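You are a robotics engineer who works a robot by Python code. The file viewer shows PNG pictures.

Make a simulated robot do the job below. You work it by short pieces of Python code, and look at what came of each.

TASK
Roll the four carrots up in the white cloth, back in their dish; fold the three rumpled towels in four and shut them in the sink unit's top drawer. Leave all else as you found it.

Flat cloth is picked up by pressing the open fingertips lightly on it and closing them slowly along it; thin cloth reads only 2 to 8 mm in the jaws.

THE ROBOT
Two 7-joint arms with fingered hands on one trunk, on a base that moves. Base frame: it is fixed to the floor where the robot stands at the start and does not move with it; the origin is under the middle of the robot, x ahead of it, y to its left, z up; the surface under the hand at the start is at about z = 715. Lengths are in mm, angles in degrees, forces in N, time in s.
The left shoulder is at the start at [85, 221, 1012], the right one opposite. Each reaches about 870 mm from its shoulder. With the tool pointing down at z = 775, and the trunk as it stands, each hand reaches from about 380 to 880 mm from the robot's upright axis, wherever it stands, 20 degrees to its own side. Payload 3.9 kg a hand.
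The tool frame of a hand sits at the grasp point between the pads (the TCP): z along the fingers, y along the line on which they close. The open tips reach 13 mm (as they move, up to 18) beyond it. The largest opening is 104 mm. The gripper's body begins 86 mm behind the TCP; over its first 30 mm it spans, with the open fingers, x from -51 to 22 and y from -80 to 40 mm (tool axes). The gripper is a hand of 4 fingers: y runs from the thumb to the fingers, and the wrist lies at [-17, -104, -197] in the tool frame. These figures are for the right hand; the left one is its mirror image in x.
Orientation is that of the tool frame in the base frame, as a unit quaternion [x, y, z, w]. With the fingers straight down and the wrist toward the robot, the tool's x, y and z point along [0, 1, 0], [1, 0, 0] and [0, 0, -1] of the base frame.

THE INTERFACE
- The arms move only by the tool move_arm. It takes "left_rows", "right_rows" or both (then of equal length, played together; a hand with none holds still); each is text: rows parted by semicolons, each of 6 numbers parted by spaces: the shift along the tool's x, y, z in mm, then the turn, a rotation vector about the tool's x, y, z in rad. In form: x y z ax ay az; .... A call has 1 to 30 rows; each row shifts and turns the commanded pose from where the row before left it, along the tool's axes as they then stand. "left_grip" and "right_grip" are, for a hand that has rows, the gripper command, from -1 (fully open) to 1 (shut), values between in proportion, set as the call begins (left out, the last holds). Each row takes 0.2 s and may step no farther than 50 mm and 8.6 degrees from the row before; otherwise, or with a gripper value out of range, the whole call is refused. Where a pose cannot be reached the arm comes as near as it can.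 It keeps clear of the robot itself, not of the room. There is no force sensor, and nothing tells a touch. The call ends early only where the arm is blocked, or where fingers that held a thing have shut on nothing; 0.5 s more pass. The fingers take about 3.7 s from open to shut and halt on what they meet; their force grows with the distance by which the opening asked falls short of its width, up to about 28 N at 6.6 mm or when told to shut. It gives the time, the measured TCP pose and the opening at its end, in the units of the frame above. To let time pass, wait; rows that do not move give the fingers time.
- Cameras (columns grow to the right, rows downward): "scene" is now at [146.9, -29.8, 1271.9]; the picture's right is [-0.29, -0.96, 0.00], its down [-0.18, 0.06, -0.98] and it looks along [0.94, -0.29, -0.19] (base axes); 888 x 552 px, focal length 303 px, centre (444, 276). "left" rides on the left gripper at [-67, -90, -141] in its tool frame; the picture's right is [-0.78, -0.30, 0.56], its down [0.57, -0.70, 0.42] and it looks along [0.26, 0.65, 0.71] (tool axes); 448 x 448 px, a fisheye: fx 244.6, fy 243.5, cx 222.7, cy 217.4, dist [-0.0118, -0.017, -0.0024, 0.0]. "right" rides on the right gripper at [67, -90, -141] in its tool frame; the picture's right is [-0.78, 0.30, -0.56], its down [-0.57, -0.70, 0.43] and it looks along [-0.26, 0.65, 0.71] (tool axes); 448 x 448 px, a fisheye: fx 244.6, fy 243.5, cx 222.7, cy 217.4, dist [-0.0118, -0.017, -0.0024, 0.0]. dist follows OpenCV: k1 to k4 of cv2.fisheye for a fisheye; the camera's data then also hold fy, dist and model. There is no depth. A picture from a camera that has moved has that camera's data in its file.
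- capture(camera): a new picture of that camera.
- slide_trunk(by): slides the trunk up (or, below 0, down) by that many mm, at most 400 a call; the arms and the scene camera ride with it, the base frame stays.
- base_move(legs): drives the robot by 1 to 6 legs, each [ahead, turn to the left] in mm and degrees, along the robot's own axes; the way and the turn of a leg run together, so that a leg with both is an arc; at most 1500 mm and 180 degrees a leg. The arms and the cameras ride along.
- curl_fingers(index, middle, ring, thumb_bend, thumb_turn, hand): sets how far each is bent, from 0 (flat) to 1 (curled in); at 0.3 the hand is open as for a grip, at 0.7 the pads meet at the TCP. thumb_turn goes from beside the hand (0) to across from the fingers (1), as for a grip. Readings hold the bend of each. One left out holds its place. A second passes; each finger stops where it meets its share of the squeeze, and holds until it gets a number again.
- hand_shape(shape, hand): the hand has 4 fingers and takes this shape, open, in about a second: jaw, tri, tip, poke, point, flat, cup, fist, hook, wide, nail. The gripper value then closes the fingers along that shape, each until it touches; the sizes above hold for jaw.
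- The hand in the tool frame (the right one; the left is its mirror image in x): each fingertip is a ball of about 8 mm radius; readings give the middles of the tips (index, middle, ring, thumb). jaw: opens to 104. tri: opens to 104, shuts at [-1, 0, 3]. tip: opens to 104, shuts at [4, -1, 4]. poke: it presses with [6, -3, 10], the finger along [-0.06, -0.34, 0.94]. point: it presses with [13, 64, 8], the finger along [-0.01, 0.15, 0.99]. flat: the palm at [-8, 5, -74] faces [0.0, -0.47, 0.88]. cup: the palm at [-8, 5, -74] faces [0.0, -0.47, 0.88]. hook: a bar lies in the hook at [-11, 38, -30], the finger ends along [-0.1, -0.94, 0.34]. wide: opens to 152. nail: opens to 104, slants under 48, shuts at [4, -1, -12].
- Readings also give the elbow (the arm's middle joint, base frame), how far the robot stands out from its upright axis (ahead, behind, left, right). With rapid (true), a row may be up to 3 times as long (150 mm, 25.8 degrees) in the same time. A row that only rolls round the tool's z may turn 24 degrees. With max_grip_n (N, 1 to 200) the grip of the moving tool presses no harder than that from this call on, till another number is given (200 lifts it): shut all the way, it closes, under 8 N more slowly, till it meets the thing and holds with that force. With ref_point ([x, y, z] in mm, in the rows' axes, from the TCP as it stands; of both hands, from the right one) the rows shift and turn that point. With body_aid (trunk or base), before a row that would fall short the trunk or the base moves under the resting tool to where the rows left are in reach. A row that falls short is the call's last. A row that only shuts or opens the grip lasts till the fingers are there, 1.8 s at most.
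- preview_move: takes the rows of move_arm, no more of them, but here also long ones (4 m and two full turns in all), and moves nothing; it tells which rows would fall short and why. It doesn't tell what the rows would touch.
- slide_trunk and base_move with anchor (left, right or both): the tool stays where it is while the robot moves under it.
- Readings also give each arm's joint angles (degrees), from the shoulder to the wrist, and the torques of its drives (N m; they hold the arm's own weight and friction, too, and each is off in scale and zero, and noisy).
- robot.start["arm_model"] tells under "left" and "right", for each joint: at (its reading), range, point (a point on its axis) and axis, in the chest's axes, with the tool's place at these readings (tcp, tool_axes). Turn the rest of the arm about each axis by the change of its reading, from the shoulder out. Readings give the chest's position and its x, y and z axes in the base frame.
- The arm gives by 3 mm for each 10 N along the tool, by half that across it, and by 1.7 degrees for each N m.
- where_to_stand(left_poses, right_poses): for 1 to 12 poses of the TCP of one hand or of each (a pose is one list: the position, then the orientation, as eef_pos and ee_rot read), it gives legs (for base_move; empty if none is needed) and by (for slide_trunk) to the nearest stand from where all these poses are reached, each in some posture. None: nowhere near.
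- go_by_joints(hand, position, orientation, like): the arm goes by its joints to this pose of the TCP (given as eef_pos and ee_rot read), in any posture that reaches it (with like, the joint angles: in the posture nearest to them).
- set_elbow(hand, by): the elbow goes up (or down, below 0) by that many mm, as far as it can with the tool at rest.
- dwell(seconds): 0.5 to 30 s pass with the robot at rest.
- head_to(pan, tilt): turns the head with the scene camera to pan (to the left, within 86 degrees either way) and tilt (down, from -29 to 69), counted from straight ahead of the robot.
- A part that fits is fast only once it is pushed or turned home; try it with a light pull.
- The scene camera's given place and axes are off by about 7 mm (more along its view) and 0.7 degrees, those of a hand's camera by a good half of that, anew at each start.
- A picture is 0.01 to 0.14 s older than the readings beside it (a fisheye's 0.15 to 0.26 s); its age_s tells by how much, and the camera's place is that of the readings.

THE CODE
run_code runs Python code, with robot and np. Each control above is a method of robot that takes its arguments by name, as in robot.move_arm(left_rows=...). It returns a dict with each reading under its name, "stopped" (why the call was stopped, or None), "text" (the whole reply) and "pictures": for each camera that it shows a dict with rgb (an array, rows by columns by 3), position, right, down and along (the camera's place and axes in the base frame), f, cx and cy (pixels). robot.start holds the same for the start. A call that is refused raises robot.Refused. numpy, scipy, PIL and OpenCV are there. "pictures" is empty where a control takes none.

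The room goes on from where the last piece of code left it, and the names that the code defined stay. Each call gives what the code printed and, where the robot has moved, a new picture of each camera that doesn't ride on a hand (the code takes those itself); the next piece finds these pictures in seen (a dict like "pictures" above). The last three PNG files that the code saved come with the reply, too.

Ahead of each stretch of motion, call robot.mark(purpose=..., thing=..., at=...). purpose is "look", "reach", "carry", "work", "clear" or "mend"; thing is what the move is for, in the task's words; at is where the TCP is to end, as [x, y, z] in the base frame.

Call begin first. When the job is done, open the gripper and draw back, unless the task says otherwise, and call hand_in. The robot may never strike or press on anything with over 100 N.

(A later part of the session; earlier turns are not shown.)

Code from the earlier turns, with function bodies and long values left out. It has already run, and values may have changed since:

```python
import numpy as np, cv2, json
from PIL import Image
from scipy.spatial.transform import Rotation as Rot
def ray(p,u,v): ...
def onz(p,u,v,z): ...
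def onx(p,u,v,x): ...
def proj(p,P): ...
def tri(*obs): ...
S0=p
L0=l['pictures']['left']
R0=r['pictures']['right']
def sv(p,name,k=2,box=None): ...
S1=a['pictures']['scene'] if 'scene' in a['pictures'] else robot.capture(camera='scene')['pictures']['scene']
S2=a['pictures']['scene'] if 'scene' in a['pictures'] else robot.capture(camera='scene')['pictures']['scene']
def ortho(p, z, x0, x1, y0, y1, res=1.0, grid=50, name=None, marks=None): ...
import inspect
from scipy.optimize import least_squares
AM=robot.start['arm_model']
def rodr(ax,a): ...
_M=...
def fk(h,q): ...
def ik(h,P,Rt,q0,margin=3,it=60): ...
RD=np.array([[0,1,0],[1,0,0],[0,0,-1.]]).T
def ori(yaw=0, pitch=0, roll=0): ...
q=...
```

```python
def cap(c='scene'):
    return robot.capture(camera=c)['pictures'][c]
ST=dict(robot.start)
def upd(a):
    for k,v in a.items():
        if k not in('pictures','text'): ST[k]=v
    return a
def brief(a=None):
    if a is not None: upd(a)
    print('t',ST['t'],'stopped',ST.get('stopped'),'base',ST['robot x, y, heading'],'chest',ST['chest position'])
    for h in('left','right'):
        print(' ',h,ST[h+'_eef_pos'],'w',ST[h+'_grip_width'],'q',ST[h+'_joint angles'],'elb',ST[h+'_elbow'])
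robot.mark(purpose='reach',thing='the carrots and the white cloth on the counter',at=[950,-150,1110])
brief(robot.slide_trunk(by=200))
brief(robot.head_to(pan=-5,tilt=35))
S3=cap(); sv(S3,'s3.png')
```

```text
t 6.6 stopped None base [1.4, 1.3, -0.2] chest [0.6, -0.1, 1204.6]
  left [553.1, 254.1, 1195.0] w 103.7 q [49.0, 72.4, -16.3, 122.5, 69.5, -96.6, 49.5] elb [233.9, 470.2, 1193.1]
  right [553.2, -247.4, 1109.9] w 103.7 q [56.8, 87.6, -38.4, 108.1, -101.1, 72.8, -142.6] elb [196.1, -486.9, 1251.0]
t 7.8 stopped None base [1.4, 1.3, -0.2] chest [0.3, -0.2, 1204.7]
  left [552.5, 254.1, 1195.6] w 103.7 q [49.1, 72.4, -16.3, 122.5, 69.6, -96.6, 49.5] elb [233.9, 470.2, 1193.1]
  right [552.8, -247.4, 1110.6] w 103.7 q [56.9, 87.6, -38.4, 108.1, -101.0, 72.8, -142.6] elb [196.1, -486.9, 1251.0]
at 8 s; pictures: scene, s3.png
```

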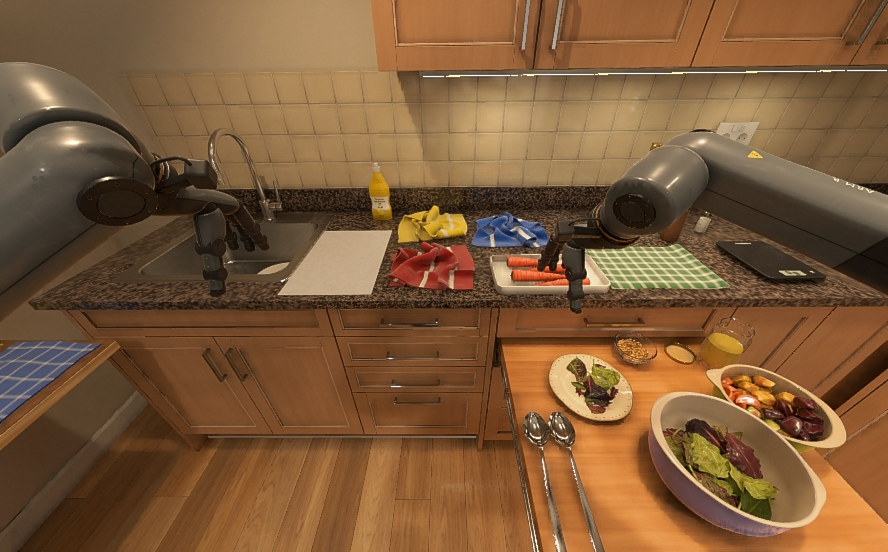

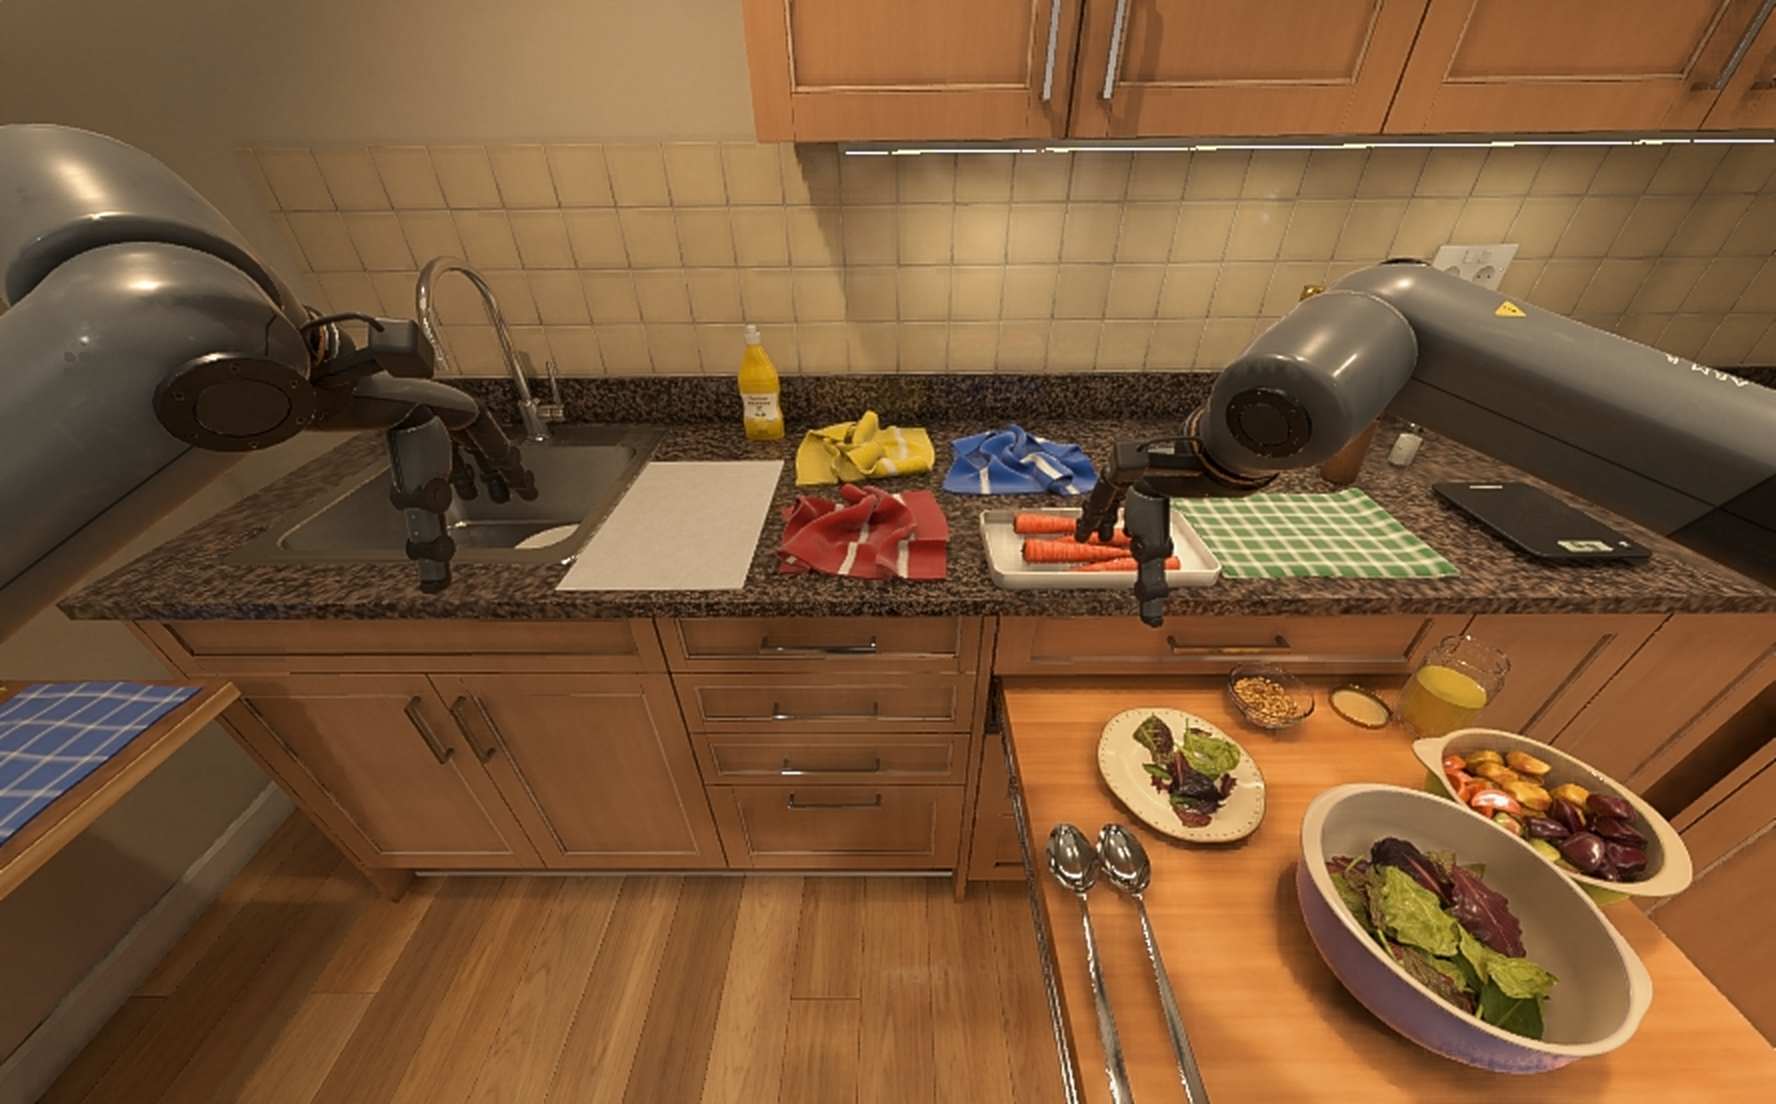

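```python
print('cloth', [tri((S0,a/2,b/2),(S2,c/2,d/2),(S3,e/2,f/2)) for a,b,c,d,e,f in [(561,782,502,320,742,589),(634,657,545,195,784,461),(465,668,346,213,649,462)]])
sift=cv2.SIFT_create(4000,contrastThreshold=0.015)
def feats(p):
    g=cv2.cvtColor(p['rgb'],cv2.COLOR_RGB2GRAY); g=cv2.resize(g,None,fx=2,fy=2,interpolation=cv2.INTER_CUBIC)
    k,d=sift.detectAndCompute(g,None); return np.array([q.pt for q in k])/2-0.25,d
def match(pa,pb,tol=8):
    ka,da=feats(pa);kb,db=feats(pb)
    ms=cv2.BFMatcher().knnMatch(da,db,k=2); out=[]
    for m,n in ms:
        if m.distance<0.75*n.distance:
            a,b=ka[m.queryIdx],kb[m.trainIdx]
            oa,ra=ray(pa,*a);ob,rb=ray(pb,*b); nrm=np.cross(ob-oa,ra); nrm/=np.linalg.norm(nrm)
            if abs(nrm@rb)*303<tol: out.append(np.r_[a,b])
    return np.array(out)
views=[S0,S1,S2,S3]
MM={}
for i in range(4):
    for j in range(i+1,4):
        MM[i,j]=match(views[i],views[j]); print(i,j,len(MM[i,j]))
def corr(p,c):
    q=dict(p); R=np.array([p['right'],p['down'],p['along']]).T
    R=Rot.from_matrix(R).as_matrix()
    R2=R@Rot.from_rotvec(np.radians(c[:3])).as_matrix()
    q['right'],q['down'],q['along']=R2.T; q['position']=np.array(p['position'])+R@np.array(c[3:6]); return q
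def rays(p,uv):
    d=np.c_[(uv[:,0]-p['cx'])/p['f'],(uv[:,1]-p['cy'])/p['f'],np.ones(len(uv))]@np.array([p['right'],p['down'],p['along']])
    return d/np.linalg.norm(d,axis=1)[:,None]
def res(c):
    out=[]
    for (i,j),m in MM.items():
        if len(m)==0: continue
        a,b=corr(views[i],c),corr(views[j],c); ra,rb=rays(a,m[:,:2]),rays(b,m[:,2:])
        n=np.cross(b['position']-a['position'],ra); n/=np.linalg.norm(n,axis=1)[:,None]
        out.append((n*rb).sum(1)*303)
    return np.r_[np.concatenate(out),c[:3]/0.7*0.5,c[3:]/5*0.5]
so=least_squares(res,np.zeros(6),loss='cauchy',f_scale=0.4); CS=so.x; print(CS.round(2),np.median(abs(res(np.zeros(6)))),np.median(abs(res(CS))))
print('cloth', [tri((corr(S0,CS),a/2-.5,b/2-.5),(corr(S2,CS),c/2-.5,d/2-.5),(corr(S3,CS),e/2-.5,f/2-.5)) for a,b,c,d,e,f in [(561,782,502,320,742,589),(634,657,545,195,784,461),(465,668,346,213,649,462)]])
```

```text
cloth [(array([810.8, 134.1, 909.7]), [3.1, 3.3, 1.1]), (array([1220. ,  100.9,  898.3]), [3.4, 5.0, 2.8]), (array([1238.3,  358.7,  899.4]), [3.3, 4.2, 1.1])]
0 1 119
0 2 268
0 3 228
1 2 78
1 3 21
2 3 159
[ 0.59 -0.22  0.62  3.23  2.85  6.69] 2.1536684198896228 0.15952724783890118
cloth [(array([827.9, 134.7, 910.4]), [1.0, 0.2, 1.1]), (array([1232.8,   99.6,  907.6]), [0.9, 0.2, 0.7]), (array([1256.1,  359.5,  909.4]), [1.7, 1.2, 0.6])]
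at 8 s; pictures: none, as the robot has not moved
```

```python
def cap(c='scene'):
    p=robot.capture(camera=c)['pictures'][c]
    raw=p
    if c=='scene': p=corr(p,CS)
    elif c in CH: p=corr(p,CH[c])
    p=dict(p); p['raw']=raw
    return p
CH={}
C0,C1,C2,C3=[corr(v,CS) for v in views]
ZC=909
h=lambda a,b:(a/2-.25,b/2-.25)
print('edge',[onz(C3,*h(u,v),ZC).round() for u,v in [(62,602),(600,602),(1200,597),(1700,594)]])
print('back',[onz(C3,*h(u,v),ZC).round() for u,v in [(700,421),(1150,418)]])
print('handleL',tri((C0,*h(583,876)),(C2,*h(558,413)),(C3,*h(762,649))))
print('handleR',tri((C0,*h(738,857)),(C2,*h(706,393)),(C3,*h(876,649))))
print('drawer BL',tri((C0,*h(443,937)),(C2,*h(447,470)),(C3,*h(669,673))))
print('drawer BR',tri((C0,*h(870,875)),(C2,*h(831,411)),(C3,*h(977,674))))
print('wallcab',tri((C0,*h(616,333)),(C3,*h(757,141))))
print('side table',tri((C3,*h(232,682)),(C1,*h(770,372))),onz(C3,*h(232,682),850),onz(C3,*h(0,870),850))
print('faucet top',tri((C0,*h(240,450)),(C3,*h(447,257))),'spout',tri((C0,*h(201,562)),(C3,*h(445,368))))
print('bottle',tri((C0,*h(605,520)),(C3,*h(752,326))))
ortho(C3,ZC,700,1450,-1000,600,1.0,100,'o.png');
```

```text
edge [array([ 897., 1066.,  909.]), array([819., 324., 909.]), array([ 745., -481.,  909.]), array([  682., -1141.,   909.])]
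back [array([1452.,  293.,  909.]), array([1352., -692.,  909.])]
handleL (array([826.9, 123.1, 794.9]), [1.1, 1.7, 0.9])
handleR (array([815.3, -45.5, 789. ]), [1.2, 1.6, 2.0])
drawer BL (array([857.4, 276.6, 731.1]), [1.7, 0.5, 1.3])
drawer BR (array([ 801. , -199.4,  735.9]), [2.3, 4.6, 2.4])
wallcab (array([1112.6,   70.5, 1420.8]), [0.8, 0.8])
side table (array([ 466.8,  482.9, 1073.2]), [57.0, 57.0]) [776.80841948 791.63322214 850.        ] [534.10118514 819.58557526 850.        ]
faucet top (array([1310.6,  619.6, 1266.6]), [4.3, 4.3]) spout (array([1211.7,  633.5, 1115.1]), [1.7, 1.7])
bottle (array([1342.4,  139.6, 1133.6]), [1.2, 1.2])
at 8 s; pictures: o.png
```

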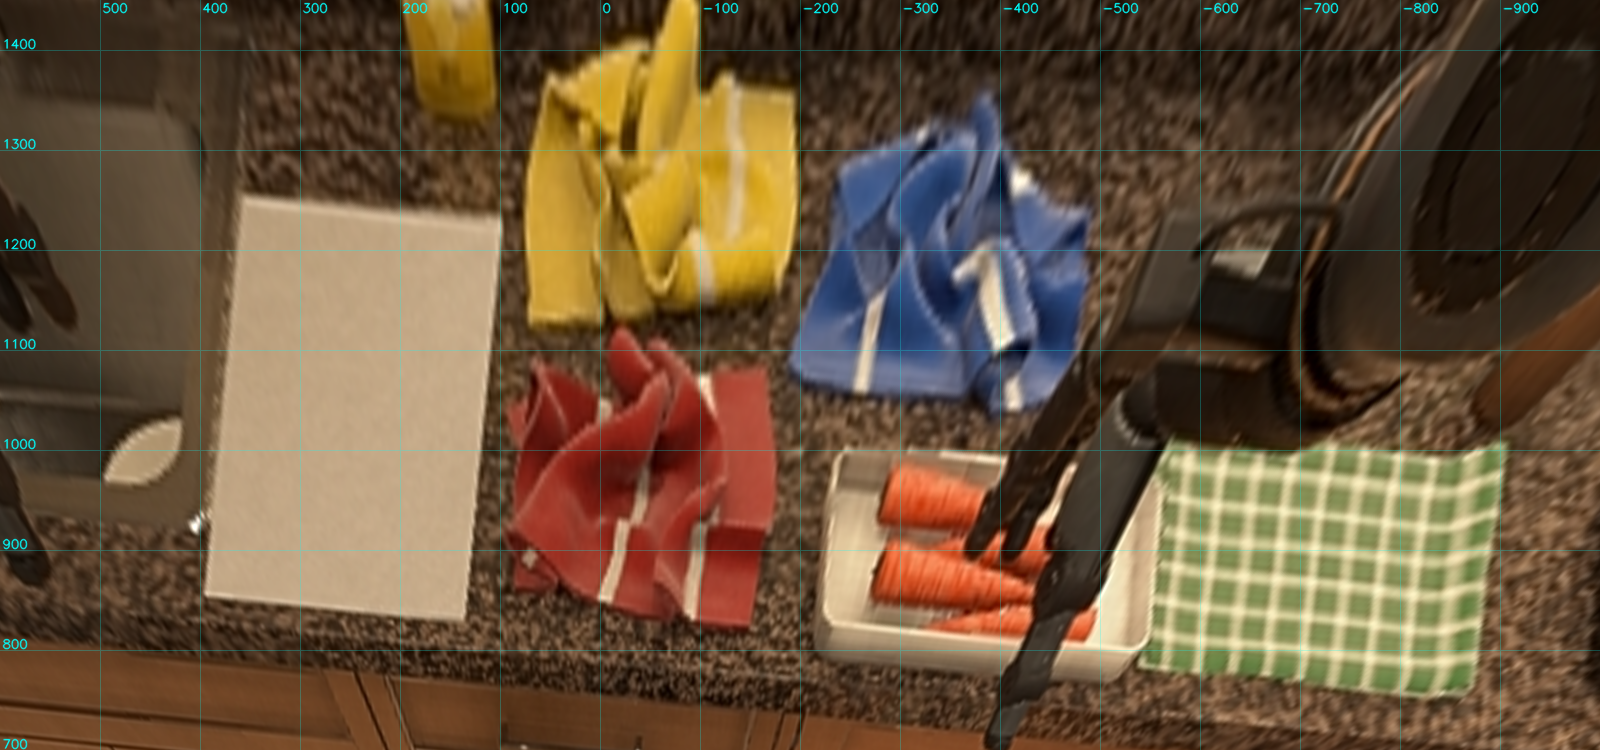

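```python
import time
TH=-5.5
RW=Rot.from_euler('z',TH,degrees=True).as_matrix()   # counter axes -> base frame
def W(p): return np.asarray(p,float)@RW.T
def Cf(p): return np.asarray(p,float)@RW
rng_=np.random.default_rng(0)
def ikm(h,P,Rt,seeds,n=4):
    for s_ in seeds:
        q,e=ik(h,P,Rt,s_,it=40)
        if e<1: return q
    m=_M[h]
    for k in range(n):
        s_=np.clip(m['at']+rng_.normal(0,40,7),m['rng'][:,0]+5,m['rng'][:,1]-5)
        q,e=ik(h,P,Rt,s_,it=40)
        if e<1: return q
    return None
t0=time.time()
for dz in (-200,-300,-400):
  out={}
  for yaw in (-45,0,45,90):
    rows=[];last=_M['right']['at']
    for x in range(800,249,-100):
        row=''
        for y in range(400,-801,-100):
            q=ikm('right',np.array([x,y,dz]),ori(yaw),[last,_M['right']['at']],n=2)
            if q is not None: last=q
            row+='.' if q is None else ('#' if q[5]>0 else 'f')
        rows.append(row)
    out[yaw]=rows
  print('dz',dz,'yaws -45,0,45,90; columns y=400..-800')
  for i,x in enumerate(range(800,249,-100)): print(x,*[out[k][i] for k in out],sep='   ')
print(time.time()-t0)
```

```text
dz -200 yaws -45,0,45,90; columns y=400..-800
800   ......##.....   .....##......   .............   .............
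700   ....#######..   ...#####.....   .............   .....f.......
600   ...#########.   ..#######....   ..##.........   ..fff........
500   ..##########.   .########....   .####...fff..   .ffff....#...
400   ..##########.   .########....   fffff#...ff..   ###########..
300   ..###....###.   .####......f.   ####......ff.   .....#######.
dz -300 yaws -45,0,45,90; columns y=400..-800
800   .............   .....#.......   .............   .............
700   ....#######..   ...#####.....   .............   .............
600   ...#########.   ..#######....   ..##.........   ...fff.......
500   ..##########.   .########....   .#####.......   .fffff...#...
400   ..##########.   .########....   .#####.fff...   .##########..
300   ..####...###.   .####...fffff   .###...ffff..   ###f########.
dz -400 yaws -45,0,45,90; columns y=400..-800
800   .............   .............   .............   .............
700   ....######...   ...#####.....   .......f.....   .............
600   ...########..   ..#######.f..   ...#ffffff...   ...ffff#.....
500   ...#########.   ..#######.ff.   .ffffffffff..   .#########...
400   ..##########.   .########..f.   .ffffffffff..   .##########..
300   ..##########.   ..####.##fff.   .######fff.f.   .##########..
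16.64193296432495
at 8 s; pictures: none, as the robot has not moved
```

```python
def arcs(x0,legs):
    x,y,hd=x0
    for L,a in legs:
        ar=np.radians(a); h0=np.radians(hd)
        ch=L if abs(ar)<1e-6 else L*np.sin(ar/2)/(ar/2)
        x+=ch*np.cos(h0+ar/2); y+=ch*np.sin(h0+ar/2); hd+=a
    return np.array([x,y,hd])
def scurve(uv,hd=TH):
    tg=np.r_[W([uv[0],uv[1],0])[:2],hd]; x0=ST['robot x, y, heading']
    d=(tg[:2]-x0[:2])@W([1,0,0])[:2]
    s=least_squares(lambda v:arcs(x0,[[v[0],v[1]],[v[0],v[2]]])-tg,[d/2,10,-10]).x
    return [[round(s[0],1),round(s[1],1)],[round(s[0],1),round(s[2],1)]]
legs=scurve([460,135]); print(legs)
brief(robot.base_move(legs=legs))
brief(robot.head_to(pan=0,tilt=50))
C4=cap(); sv(C4,'s.png')
```

```text
[[np.float64(241.2), np.float64(24.5)], [np.float64(241.2), np.float64(-29.8)]]
t 11.7 stopped None base [467.7, 92.1, -4.8] chest [465.6, 93.2, 1204.8]
  left [1037.1, 299.7, 1196.5] w 103.7 q [49.1, 72.3, -16.3, 122.6, 69.6, -96.7, 49.5] elb [739.1, 540.9, 1192.9]
  right [995.0, -199.9, 1111.0] w 103.7 q [56.8, 87.7, -38.3, 108.2, -100.9, 72.8, -142.6] elb [619.9, -409.2, 1252.0]
t 12.8 stopped None base [467.7, 92.1, -4.9] chest [466.0, 92.8, 1204.8]
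  left [1037.6, 299.0, 1195.9] w 103.7 q [49.1, 72.3, -16.3, 122.6, 69.6, -96.7, 49.5] elb [739.1, 540.9, 1192.9]
  right [995.1, -200.5, 1110.7] w 103.7 q [56.8, 87.7, -38.3, 108.2, -101.0, 72.8, -142.6] elb [619.0, -409.2, 1251.8]
at 13 s; pictures: scene, s.png
```

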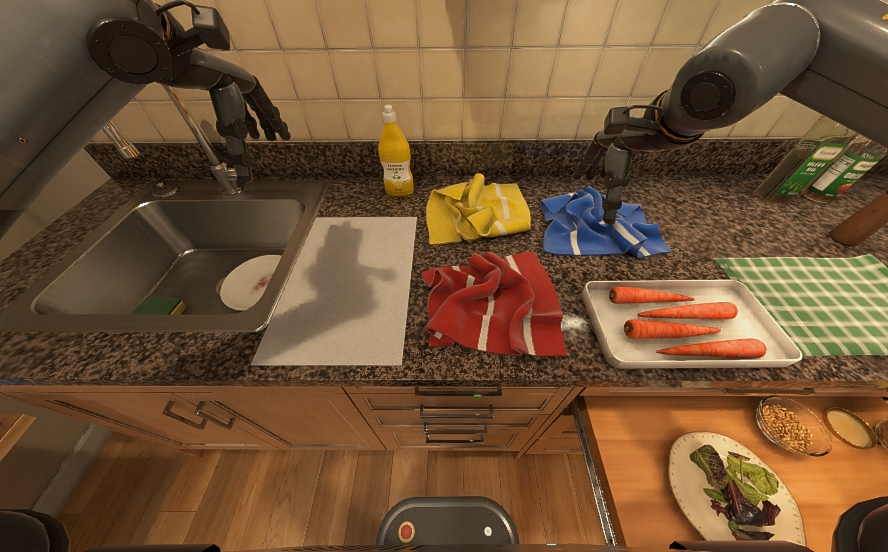

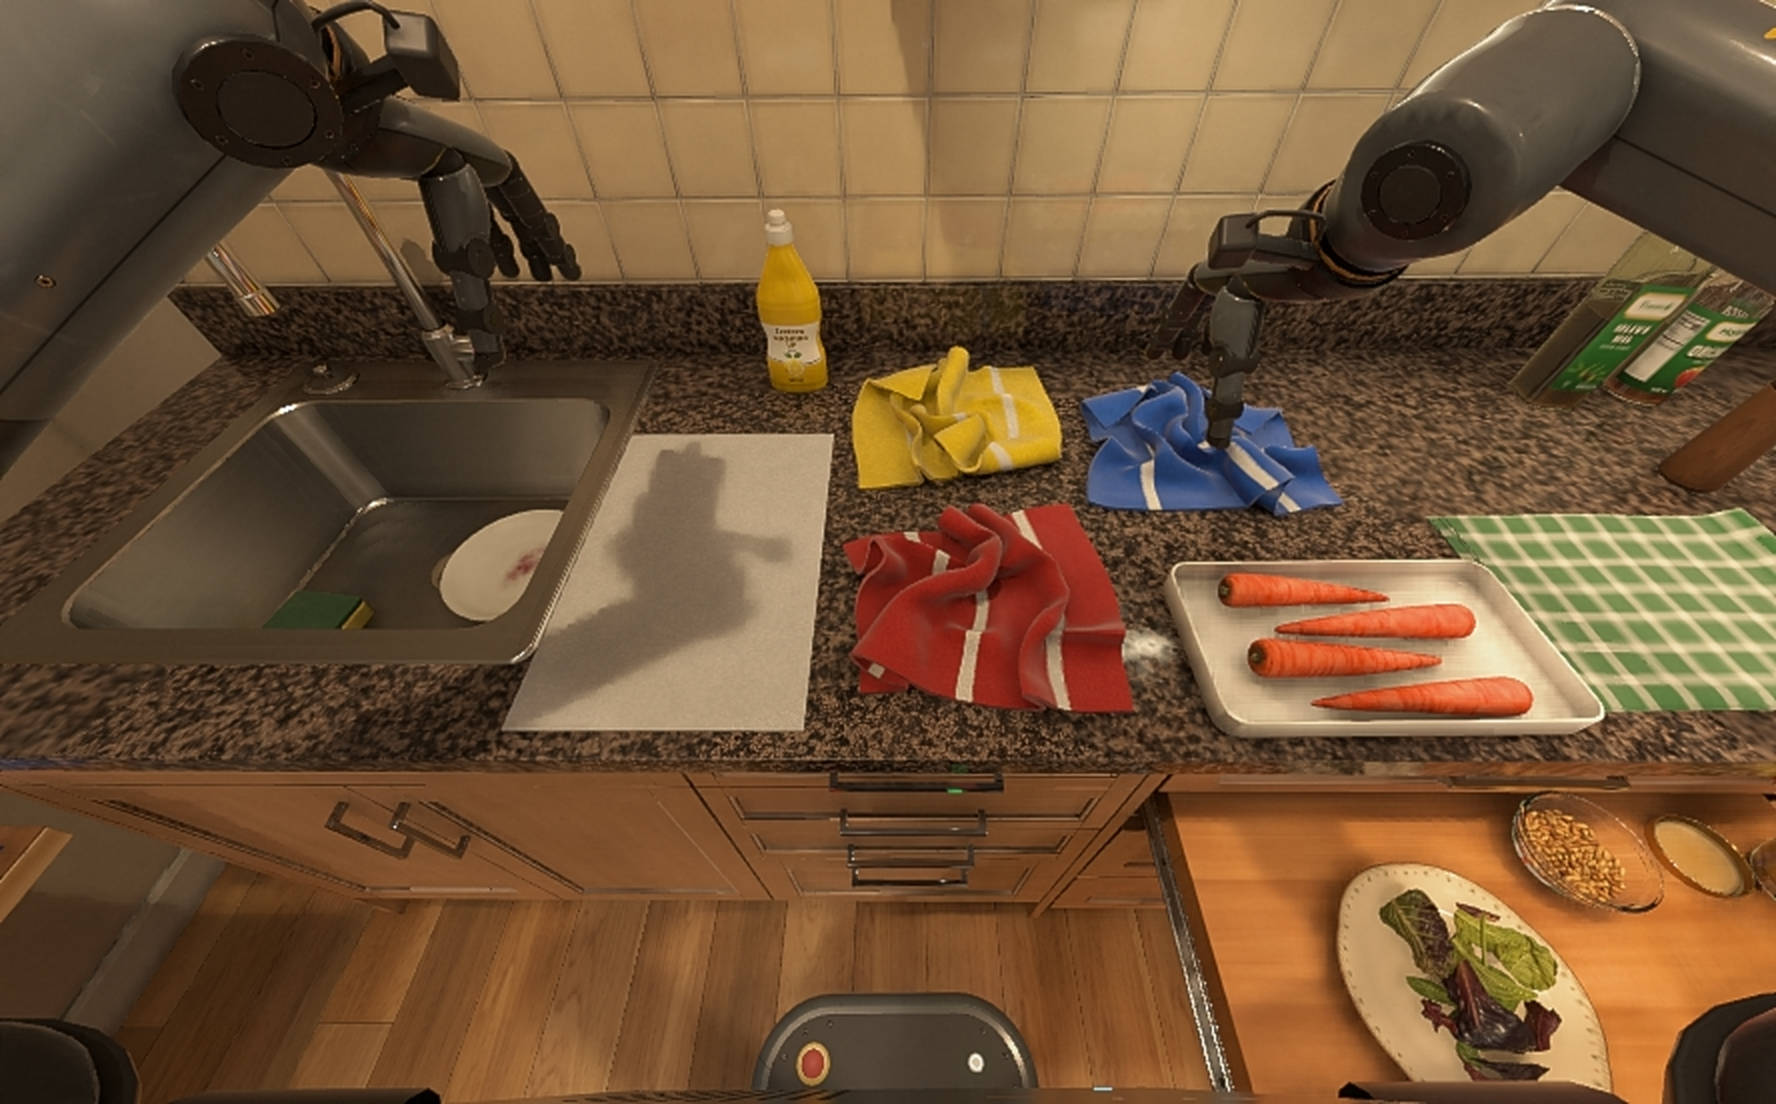

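```python
def toC(p):
    q=dict(p)
    for k in('position','right','down','along'): q[k]=Cf(p[k])
    return q
def cap(c='scene'):
    raw=robot.capture(camera=c)['pictures'][c]
    p=corr(raw,CS) if c=='scene' else (corr(raw,CH[c]) if c in CH else raw)
    p=toC(p); p['raw']=raw; return p
C4=cap(); L4=cap('left'); R4=cap('right')
K0,K2,K3=toC(C0),toC(C2),toC(C3)
print('cloth', [tri((K3,*h(a,b)),(K2,*h(c,d)),(C4,*h(e,f))) for a,b,c,d,e,f in [(742,589,502,320,803,730),(784,461,545,195,834,434),(649,462,346,213,632,435)]])
m=match(toC(C3),C4,tol=3); 
X=np.array([np.r_[tri((K3,*r_[:2]),(C4,*r_[2:]))[0]] for r_ in m]); k=(X[:,2]>880)&(X[:,2]<930)&(X[:,0]>790); print(X[k].round())
ortho(C4,ZC,750,1450,-550,550,0.7,50,'o.png')
Image.fromarray(np.hstack([L4['rgb'],R4['rgb']])).resize((1792,896),Image.LANCZOS).save('h.png')
```

```text
cloth [(array([811.2, 213.9, 909.4]), [0.3, 0.7, 0.6]), (array([1212.1,  214.6,  908.8]), [0.5, 1.0, 0.9]), (array([1212.3,  475.6,  908.9]), [0.9, 0.3, 1.0])]
[[1034. -764.  925.]
 [1024. -757.  918.]
 [1008. -744.  913.]
 [1008. -744.  913.]
 [1053. -756.  920.]
 [1034. -745.  917.]
 [ 835. -519.  910.]
 [ 835. -519.  910.]
 [1068. -128.  911.]
 [1040. -119.  910.]
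 [1229.  -96.  914.]
 [ 827.   72.  909.]
 [ 800.   80.  909.]
 [1219.  198.  912.]
 [1159.  198.  911.]]
at 13 s; pictures: o.png, h.png
```

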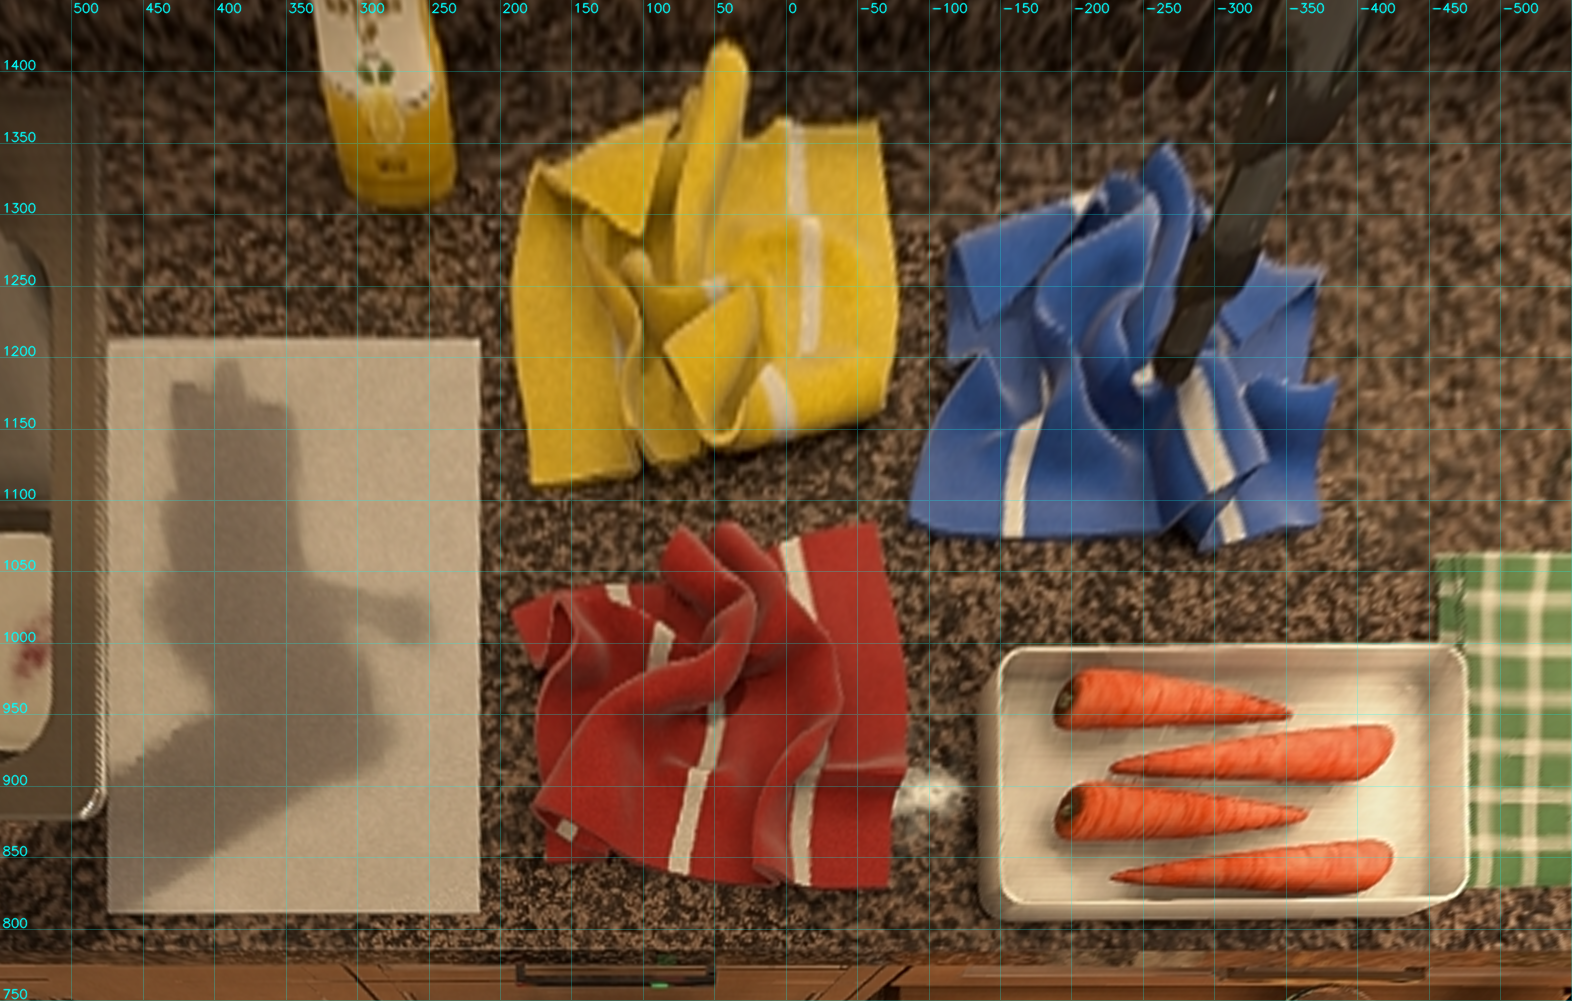

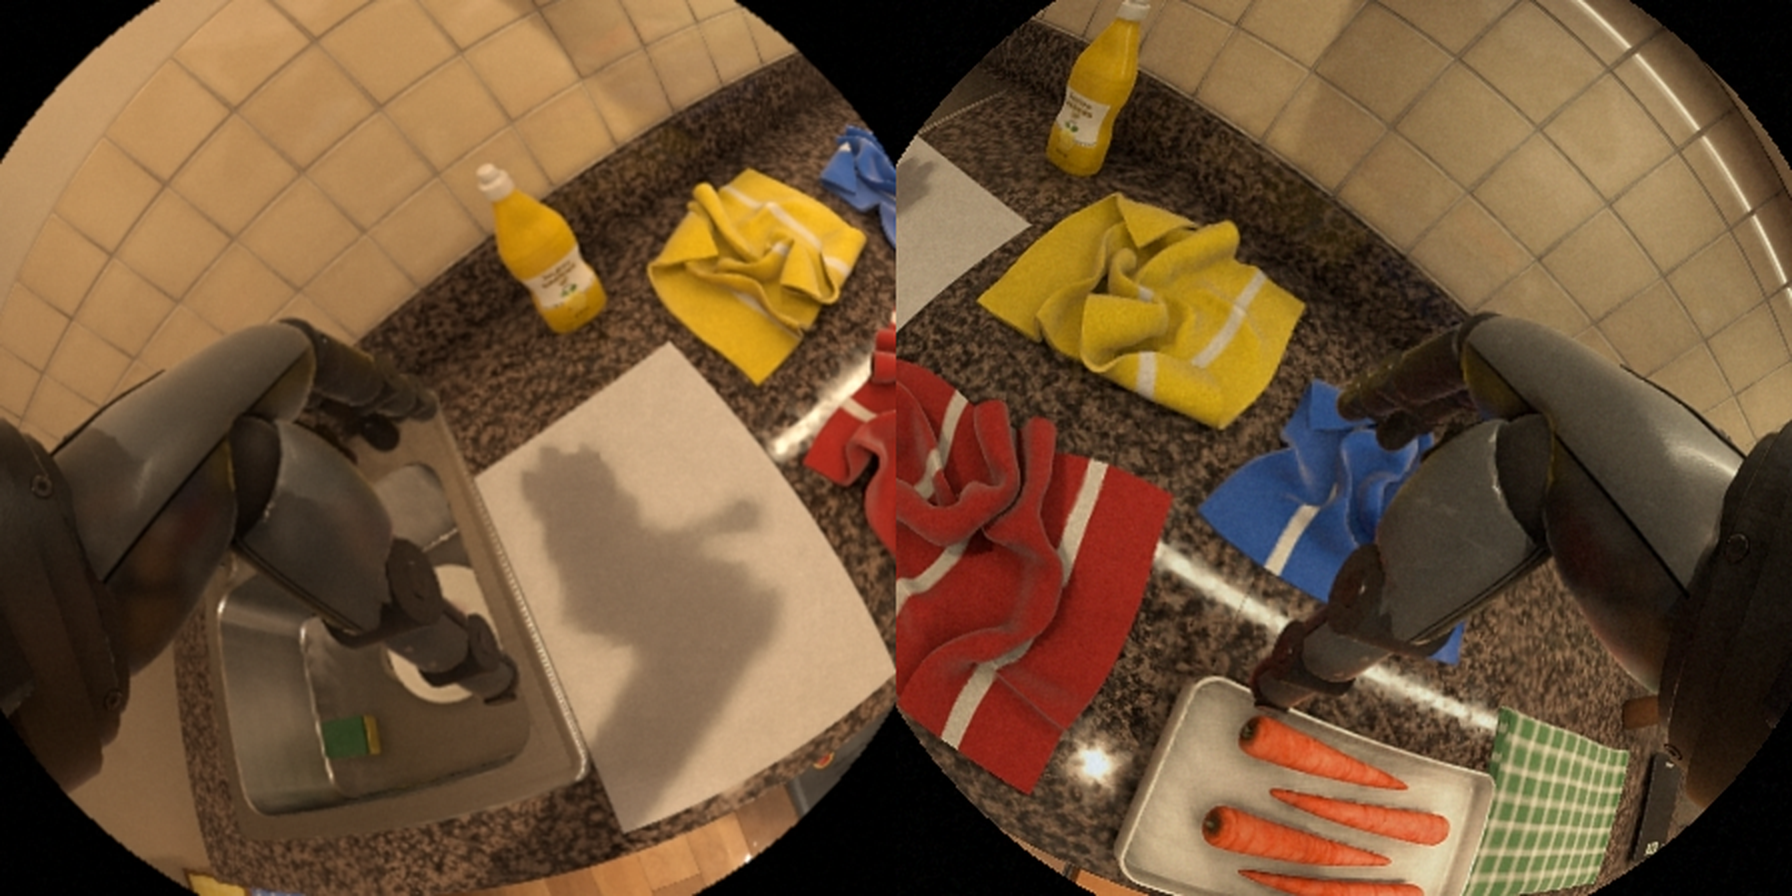

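```python
def pose(hd):
    return Cf(ST[hd+'_eef_pos']), RW.T@Rot.from_quat(ST[hd+'_ee_rot']).as_matrix()
def tips(hd):
    P,R=pose(hd); return P+np.array(ST[hd+'_fingertips'])@R.T
def crop(p,c,half=(60,45),k=6,marks=(),rad=8):
    uv=proj(p,c); x0=int(uv[0]-half[0]); y0=int(uv[1]-half[1])
    im=np.array(Image.fromarray(p['rgb']).crop((x0,y0,x0+2*half[0],y0+2*half[1])).resize((2*half[0]*k,2*half[1]*k),Image.LANCZOS))
    for m in marks:
        q=proj(p,m); d=np.linalg.norm(m-p['position'])
        cv2.circle(im,(int((q[0]+.5-x0)*k),int((q[1]+.5-y0)*k)),max(2,int(rad*p['f']/d*k)),(0,255,0),1,cv2.LINE_AA)
    return im,(x0,y0,k)
a,_=crop(C4,pose('left')[0],marks=tips('left'),k=7); b,_=crop(C4,pose('right')[0],marks=tips('right'),k=7)
Image.fromarray(np.hstack([a,b])).save('t.png')
a=ortho(C4,926,770,1020,-480,-120,0.4,25); b=ortho(R4,926,770,1020,-480,-120,0.4,25)
Image.fromarray(np.hstack([a,b])).save('o.png')
a=ortho(L4,909,790,1390,-100,500,0.7,50); b=ortho(R4,909,790,1390,-300,300,0.7,50)
Image.fromarray(np.hstack([a,b])).save('o2.png')
```

```text
at 13 s; pictures: t.png, o.png, o2.png
```

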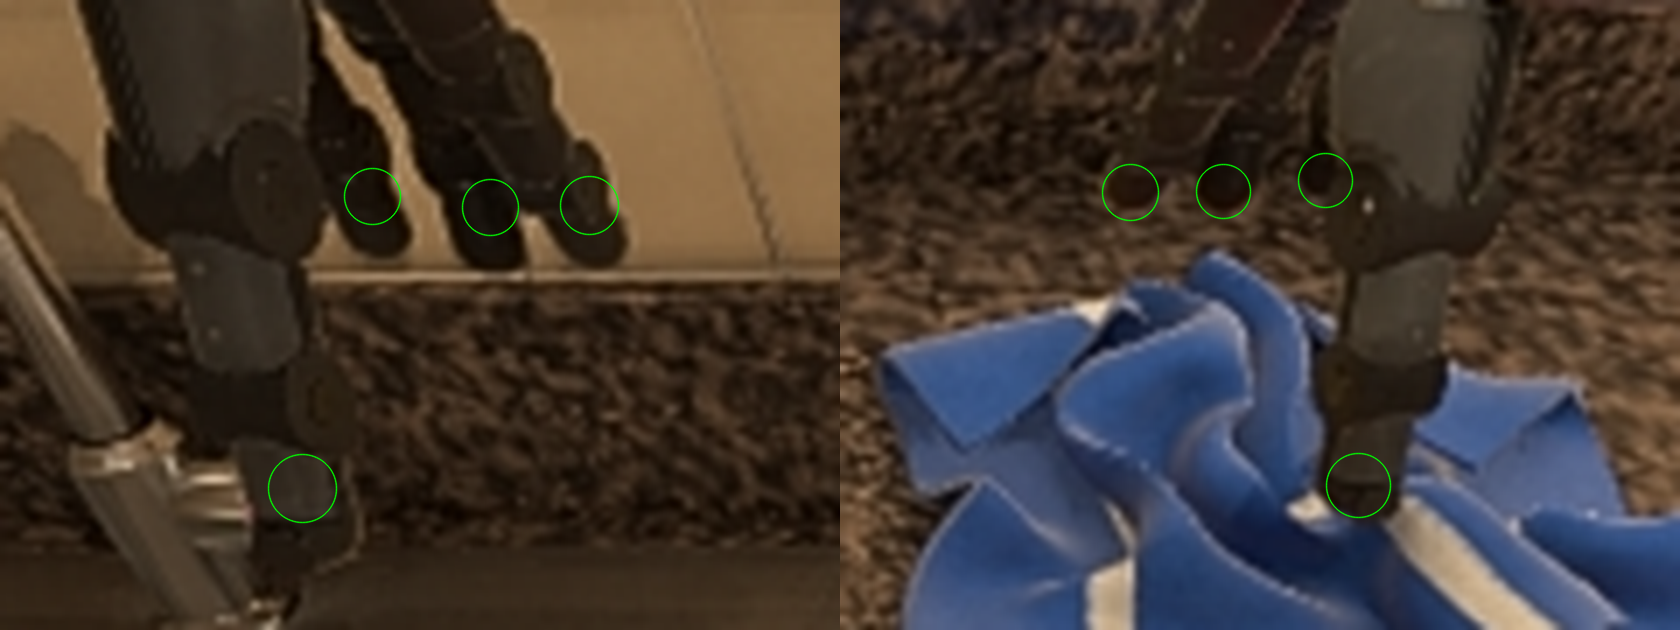

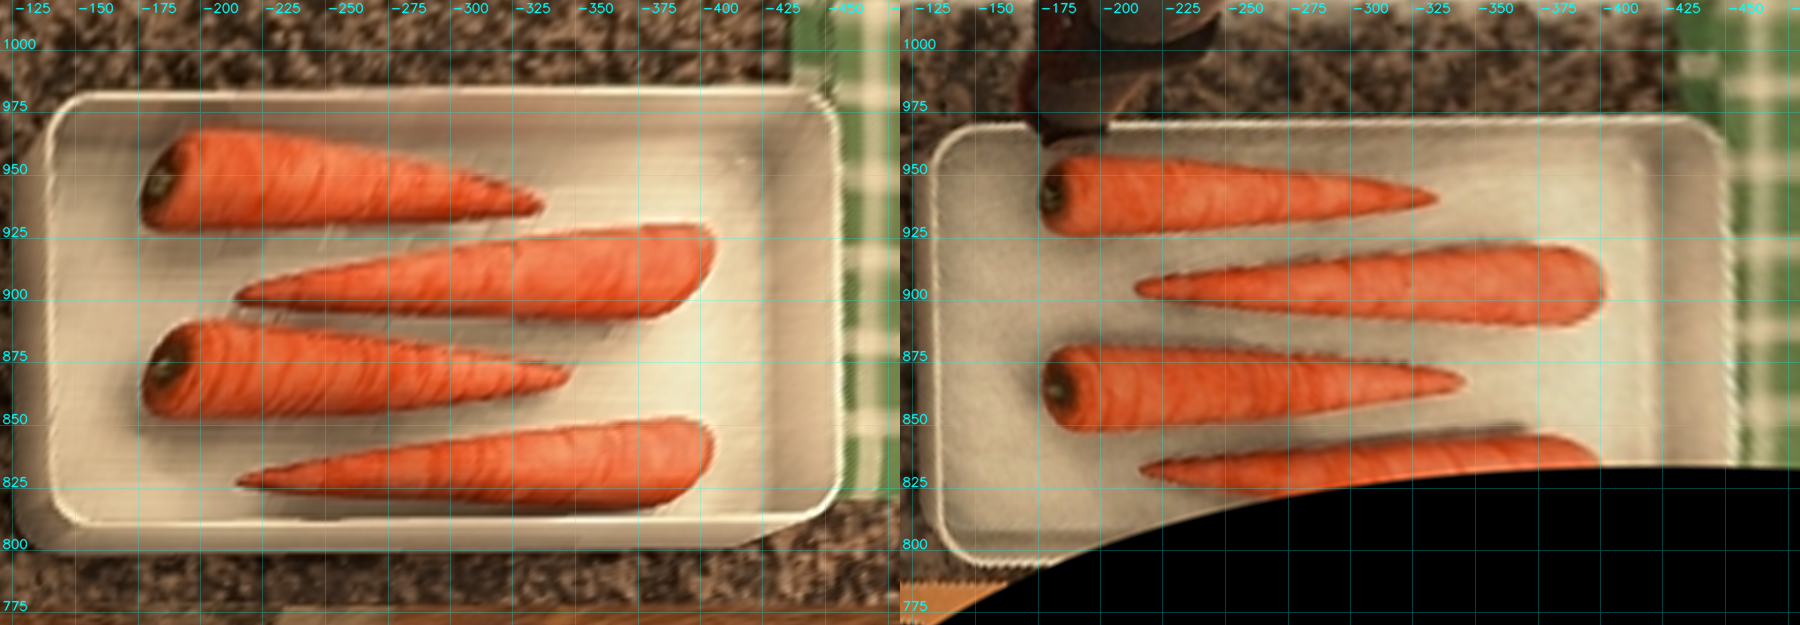

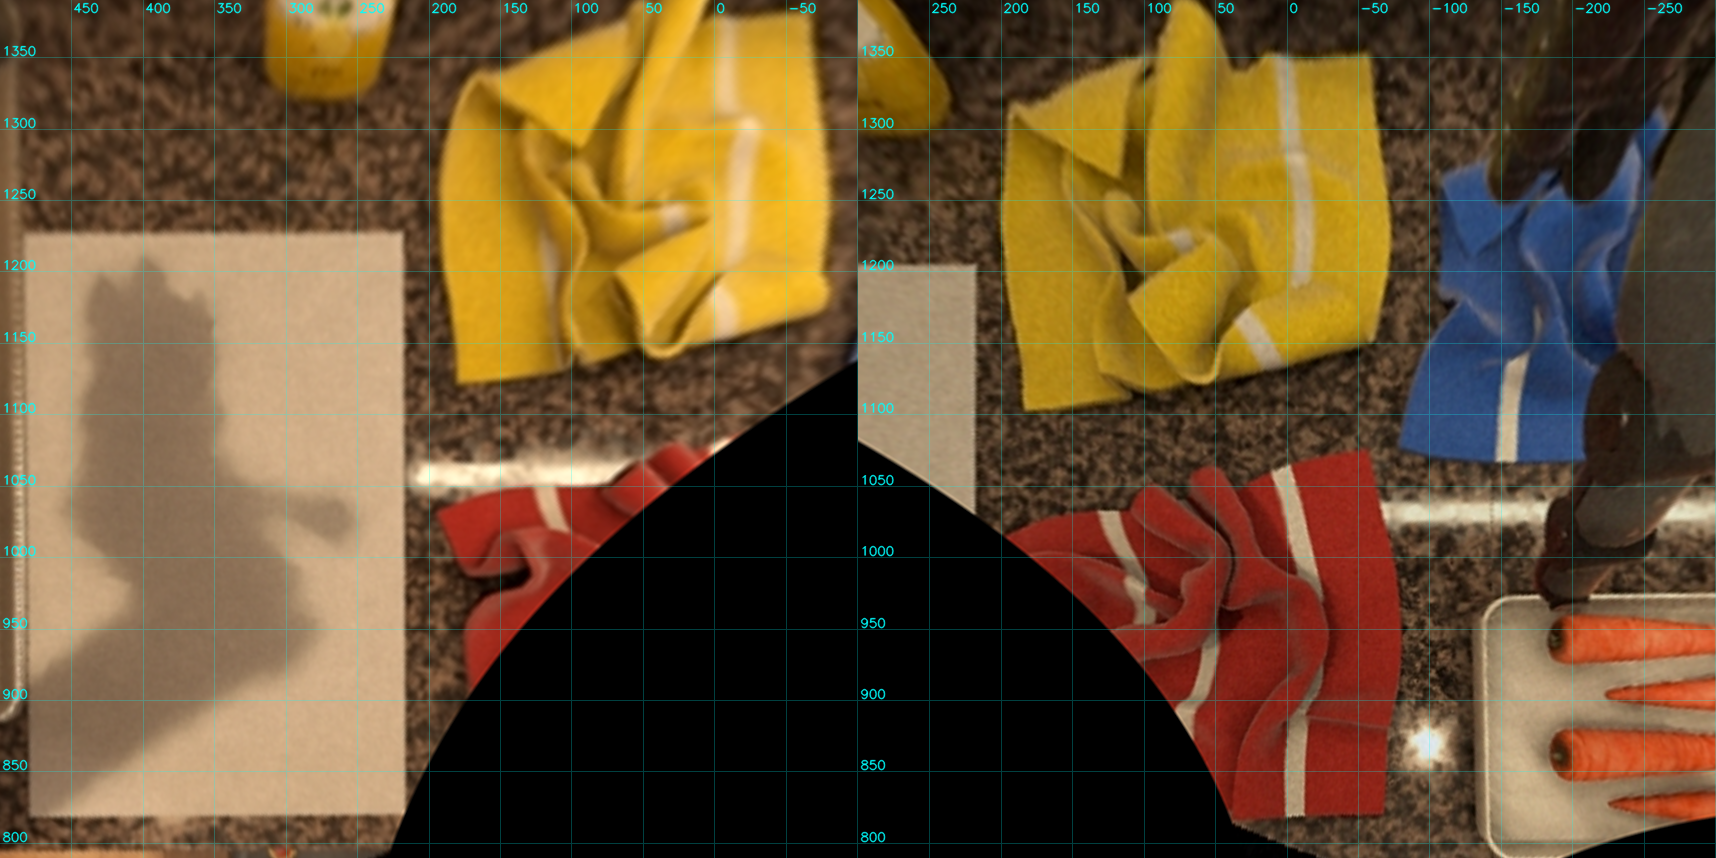

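```python
from scipy.spatial.transform import Slerp
CMD={}
def sync(hd=None):
    for k in ([hd] if hd else ['left','right']): CMD[k]=pose(k)
sync()
def rowstr(start,poses):
    P,R=start; out=[]
    for P2,R2 in poses:
        d=R.T@(np.asarray(P2,float)-P); r=Rot.from_matrix(R.T@R2).as_rotvec()
        out.append('%.2f %.2f %.2f %.5f %.5f %.5f'%(*d,*r)); P,R=np.asarray(P2,float),R2
    return '; '.join(out)
def prev(left=None,right=None,show=True):
    kw={}
    if left: kw['left_rows']=rowstr(CMD['left'],left)
    if right: kw['right_rows']=rowstr(CMD['right'],right)
    t=robot.preview_move(**kw)['text']
    if show: print(t)
    return t
for nm,seq in {
 'c1':[([943,-226,990],ori()),([943,-226,926],ori()),([943,-226,1020],ori()),([1039,378,1000],ori(0,25)),([1039,378,928],ori(0,25))],
 'c2':[([906,-345,990],ori()),([906,-345,926],ori()),([906,-345,1020],ori()),([1013,308,1000],ori(0,25)),([1013,308,928],ori(0,25))],
 'c3':[([866,-228,990],ori()),([866,-228,926],ori()),([866,-228,1020],ori()),([987,380,1000],ori(0,25)),([987,380,928],ori(0,25))],
 'c4':[([831,-345,990],ori()),([831,-345,926],ori()),([831,-345,1020],ori()),([961,308,1000],ori(0,25)),([961,308,928],ori(0,25))]}.items():
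    print(nm); prev(right=seq)
```

```text
c1
every row is in reach
right fingertips at the last pose, as now bent (base frame): [[1126.0, 284.0, 950.0], [1125.0, 261.0, 950.0], [1121.0, 237.0, 954.0], [1017.0, 282.0, 902.0]]
c2
right hand would fall short: row 1, 2, 3, 4 (row 1: joint 7 at its end (1 is at the shoulder); short by 81.0 mm and 0.0 degrees; another posture of the arm reaches the last pose; with body_aid the robot looks for a place from which the rows are in reach)
right fingertips at the last pose, as now bent (base frame): [[1094.0, 216.0, 950.0], [1093.0, 193.0, 950.0], [1089.0, 170.0, 954.0], [984.0, 215.0, 902.0]]
c3
every row is in reach
right fingertips at the last pose, as now bent (base frame): [[1075.0, 291.0, 951.0], [1074.0, 268.0, 950.0], [1070.0, 244.0, 954.0], [965.0, 289.0, 902.0]]
c4
right hand would fall short: row 1, 2, 3, 4, 5 (row 1: joint 7 at its end (1 is at the shoulder); short by 88.0 mm and 0.0 degrees; another posture of the arm reaches the last pose; with body_aid the robot looks for a place from which the rows are in reach)
right fingertips at the last pose, as now bent (base frame): [[1042.0, 221.0, 950.0], [1041.0, 198.0, 950.0], [1037.0, 175.0, 954.0], [933.0, 220.0, 902.0]]
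at 13 s; pictures: scene
```

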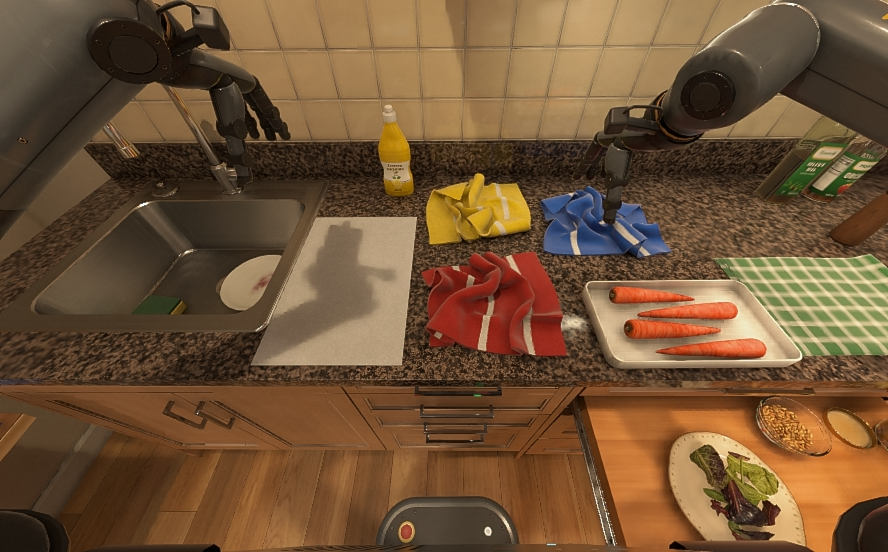

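```python
def chest():
    return Cf(ST['chest position']), RW.T@np.array(ST['chest axes']).T
def ikC(hd,P,R,q0=None,margin=2,dz=0):
    c,Rc=chest(); c=c+[0,0,dz]
    return ik(hd,Rc.T@(np.asarray(P,float)-c),Rc.T@R,ST[hd+'_joint angles'] if q0 is None else q0,margin=margin)
print(chest()[0])
for P in ([906,-345,926],[831,-345,926],[906,-322,926],[831,-322,926]):
    print(P)
    for pitch in (-15,0,15):
        row=''
        for roll in (-20,-10,0,10,20):
            for yaw in (0,-8,-16):
                q,e=ikC('right',P,ori(yaw,pitch,roll)); row+='#' if e<1 else '.'
            row+=' '
        print('  pitch',pitch,row)
print(ori(0,0,20)[:,2])
for P in ([1013,308,928],[961,308,928],[961,335,928]):
    print(P)
    for pitch in (0,15,25):
        row=''
        for roll in (-20,-10,0,10,20):
            for yaw in (0,-8,-16):
                q,e=ikC('right',P,ori(yaw,pitch,roll)); row+='#' if e<1 else '.'
            row+=' '
        print('  pitch',pitch,row)
for P in ([906,-345,926],[831,-345,926],[1013,308,928],[900,100,920],[900,-100,920],[1150,100,920]):
    print(P,[(x[0].round(),round(x[1])) for x in (ikC('right',P,ori()),ikC('right',P,ori(),[56,87,-38,108,79,-73,37]))])
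```

```text
[ 454.96014261  137.03688788 1204.8       ]
[906, -345, 926]
  pitch -15 ### .## ..# ... ... 
  pitch 0 ### ### ..# ... ... 
  pitch 15 ### ### ### ### ### 
[831, -345, 926]
  pitch -15 ### .## ..# ... ... 
  pitch 0 ### .## ..# ... ... 
  pitch 15 ##. ### ### ### ### 
[906, -322, 926]
  pitch -15 ### .## .## ..# ... 
  pitch 0 ### ### .## ..# ... 
  pitch 15 ### ### ### ### .## 
[831, -322, 926]
  pitch -15 ### .## ..# ..# ... 
  pitch 0 ### ### .## ... ... 
  pitch 15 ### ### ### ### ### 
[ 0.          0.34202014 -0.93969262]
[1013, 308, 928]
  pitch 0 ### ### ### ### ### 
  pitch 15 ### ### ### ### ### 
  pitch 25 ### ### ### ### ### 
[961, 308, 928]
  pitch 0 ### ### ### ### ### 
  pitch 15 ### ### ### ### ### 
  pitch 25 ### ### ### ### ### 
[961, 335, 928]
  pitch 0 ### ### ### ### ### 
  pitch 15 ### ### ### ### ### 
  pitch 25 ### ### ### ### ### 
[906, -345, 926] [(array([  75.,  120., -107.,  109.,  -89.,   21., -170.]), 20), (array([ 25., 123., -68., 124.,  52.,  -8.,  57.]), 0)]
[831, -345, 926] [(array([  55.,  132.,  -96.,  120.,  -90.,   12., -170.]), 26), (array([  54.,  134., -103.,  134.,   49.,   -8.,   48.]), 0)]
[1013, 308, 928] [(array([  75.,   12.,  -64.,   73., -143.,   83., -107.]), 0), (array([ 72.,  12., -77.,  86.,  34., -85.,  91.]), 0)]
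[900, 100, 920] [(array([  56.,   53.,  -61.,  126., -142.,   88., -100.]), 0), (array([ 43.,  49., -70., 136.,  19., -94.,  89.]), 0)]
[900, -100, 920] [(array([  33.,   97.,  -45.,  132., -127.,   52., -116.]), 0), (array([ -9.,  43., -15., 142.,  17., -84.,  40.]), 0)]
[1150, 100, 920] [(array([  67.,   35.,  -58.,   69., -134.,   65., -131.]), 0), (array([ 63.,  35., -67.,  84.,  37., -68.,  68.]), 0)]
at 13 s; pictures: none, as the robot has not moved
```

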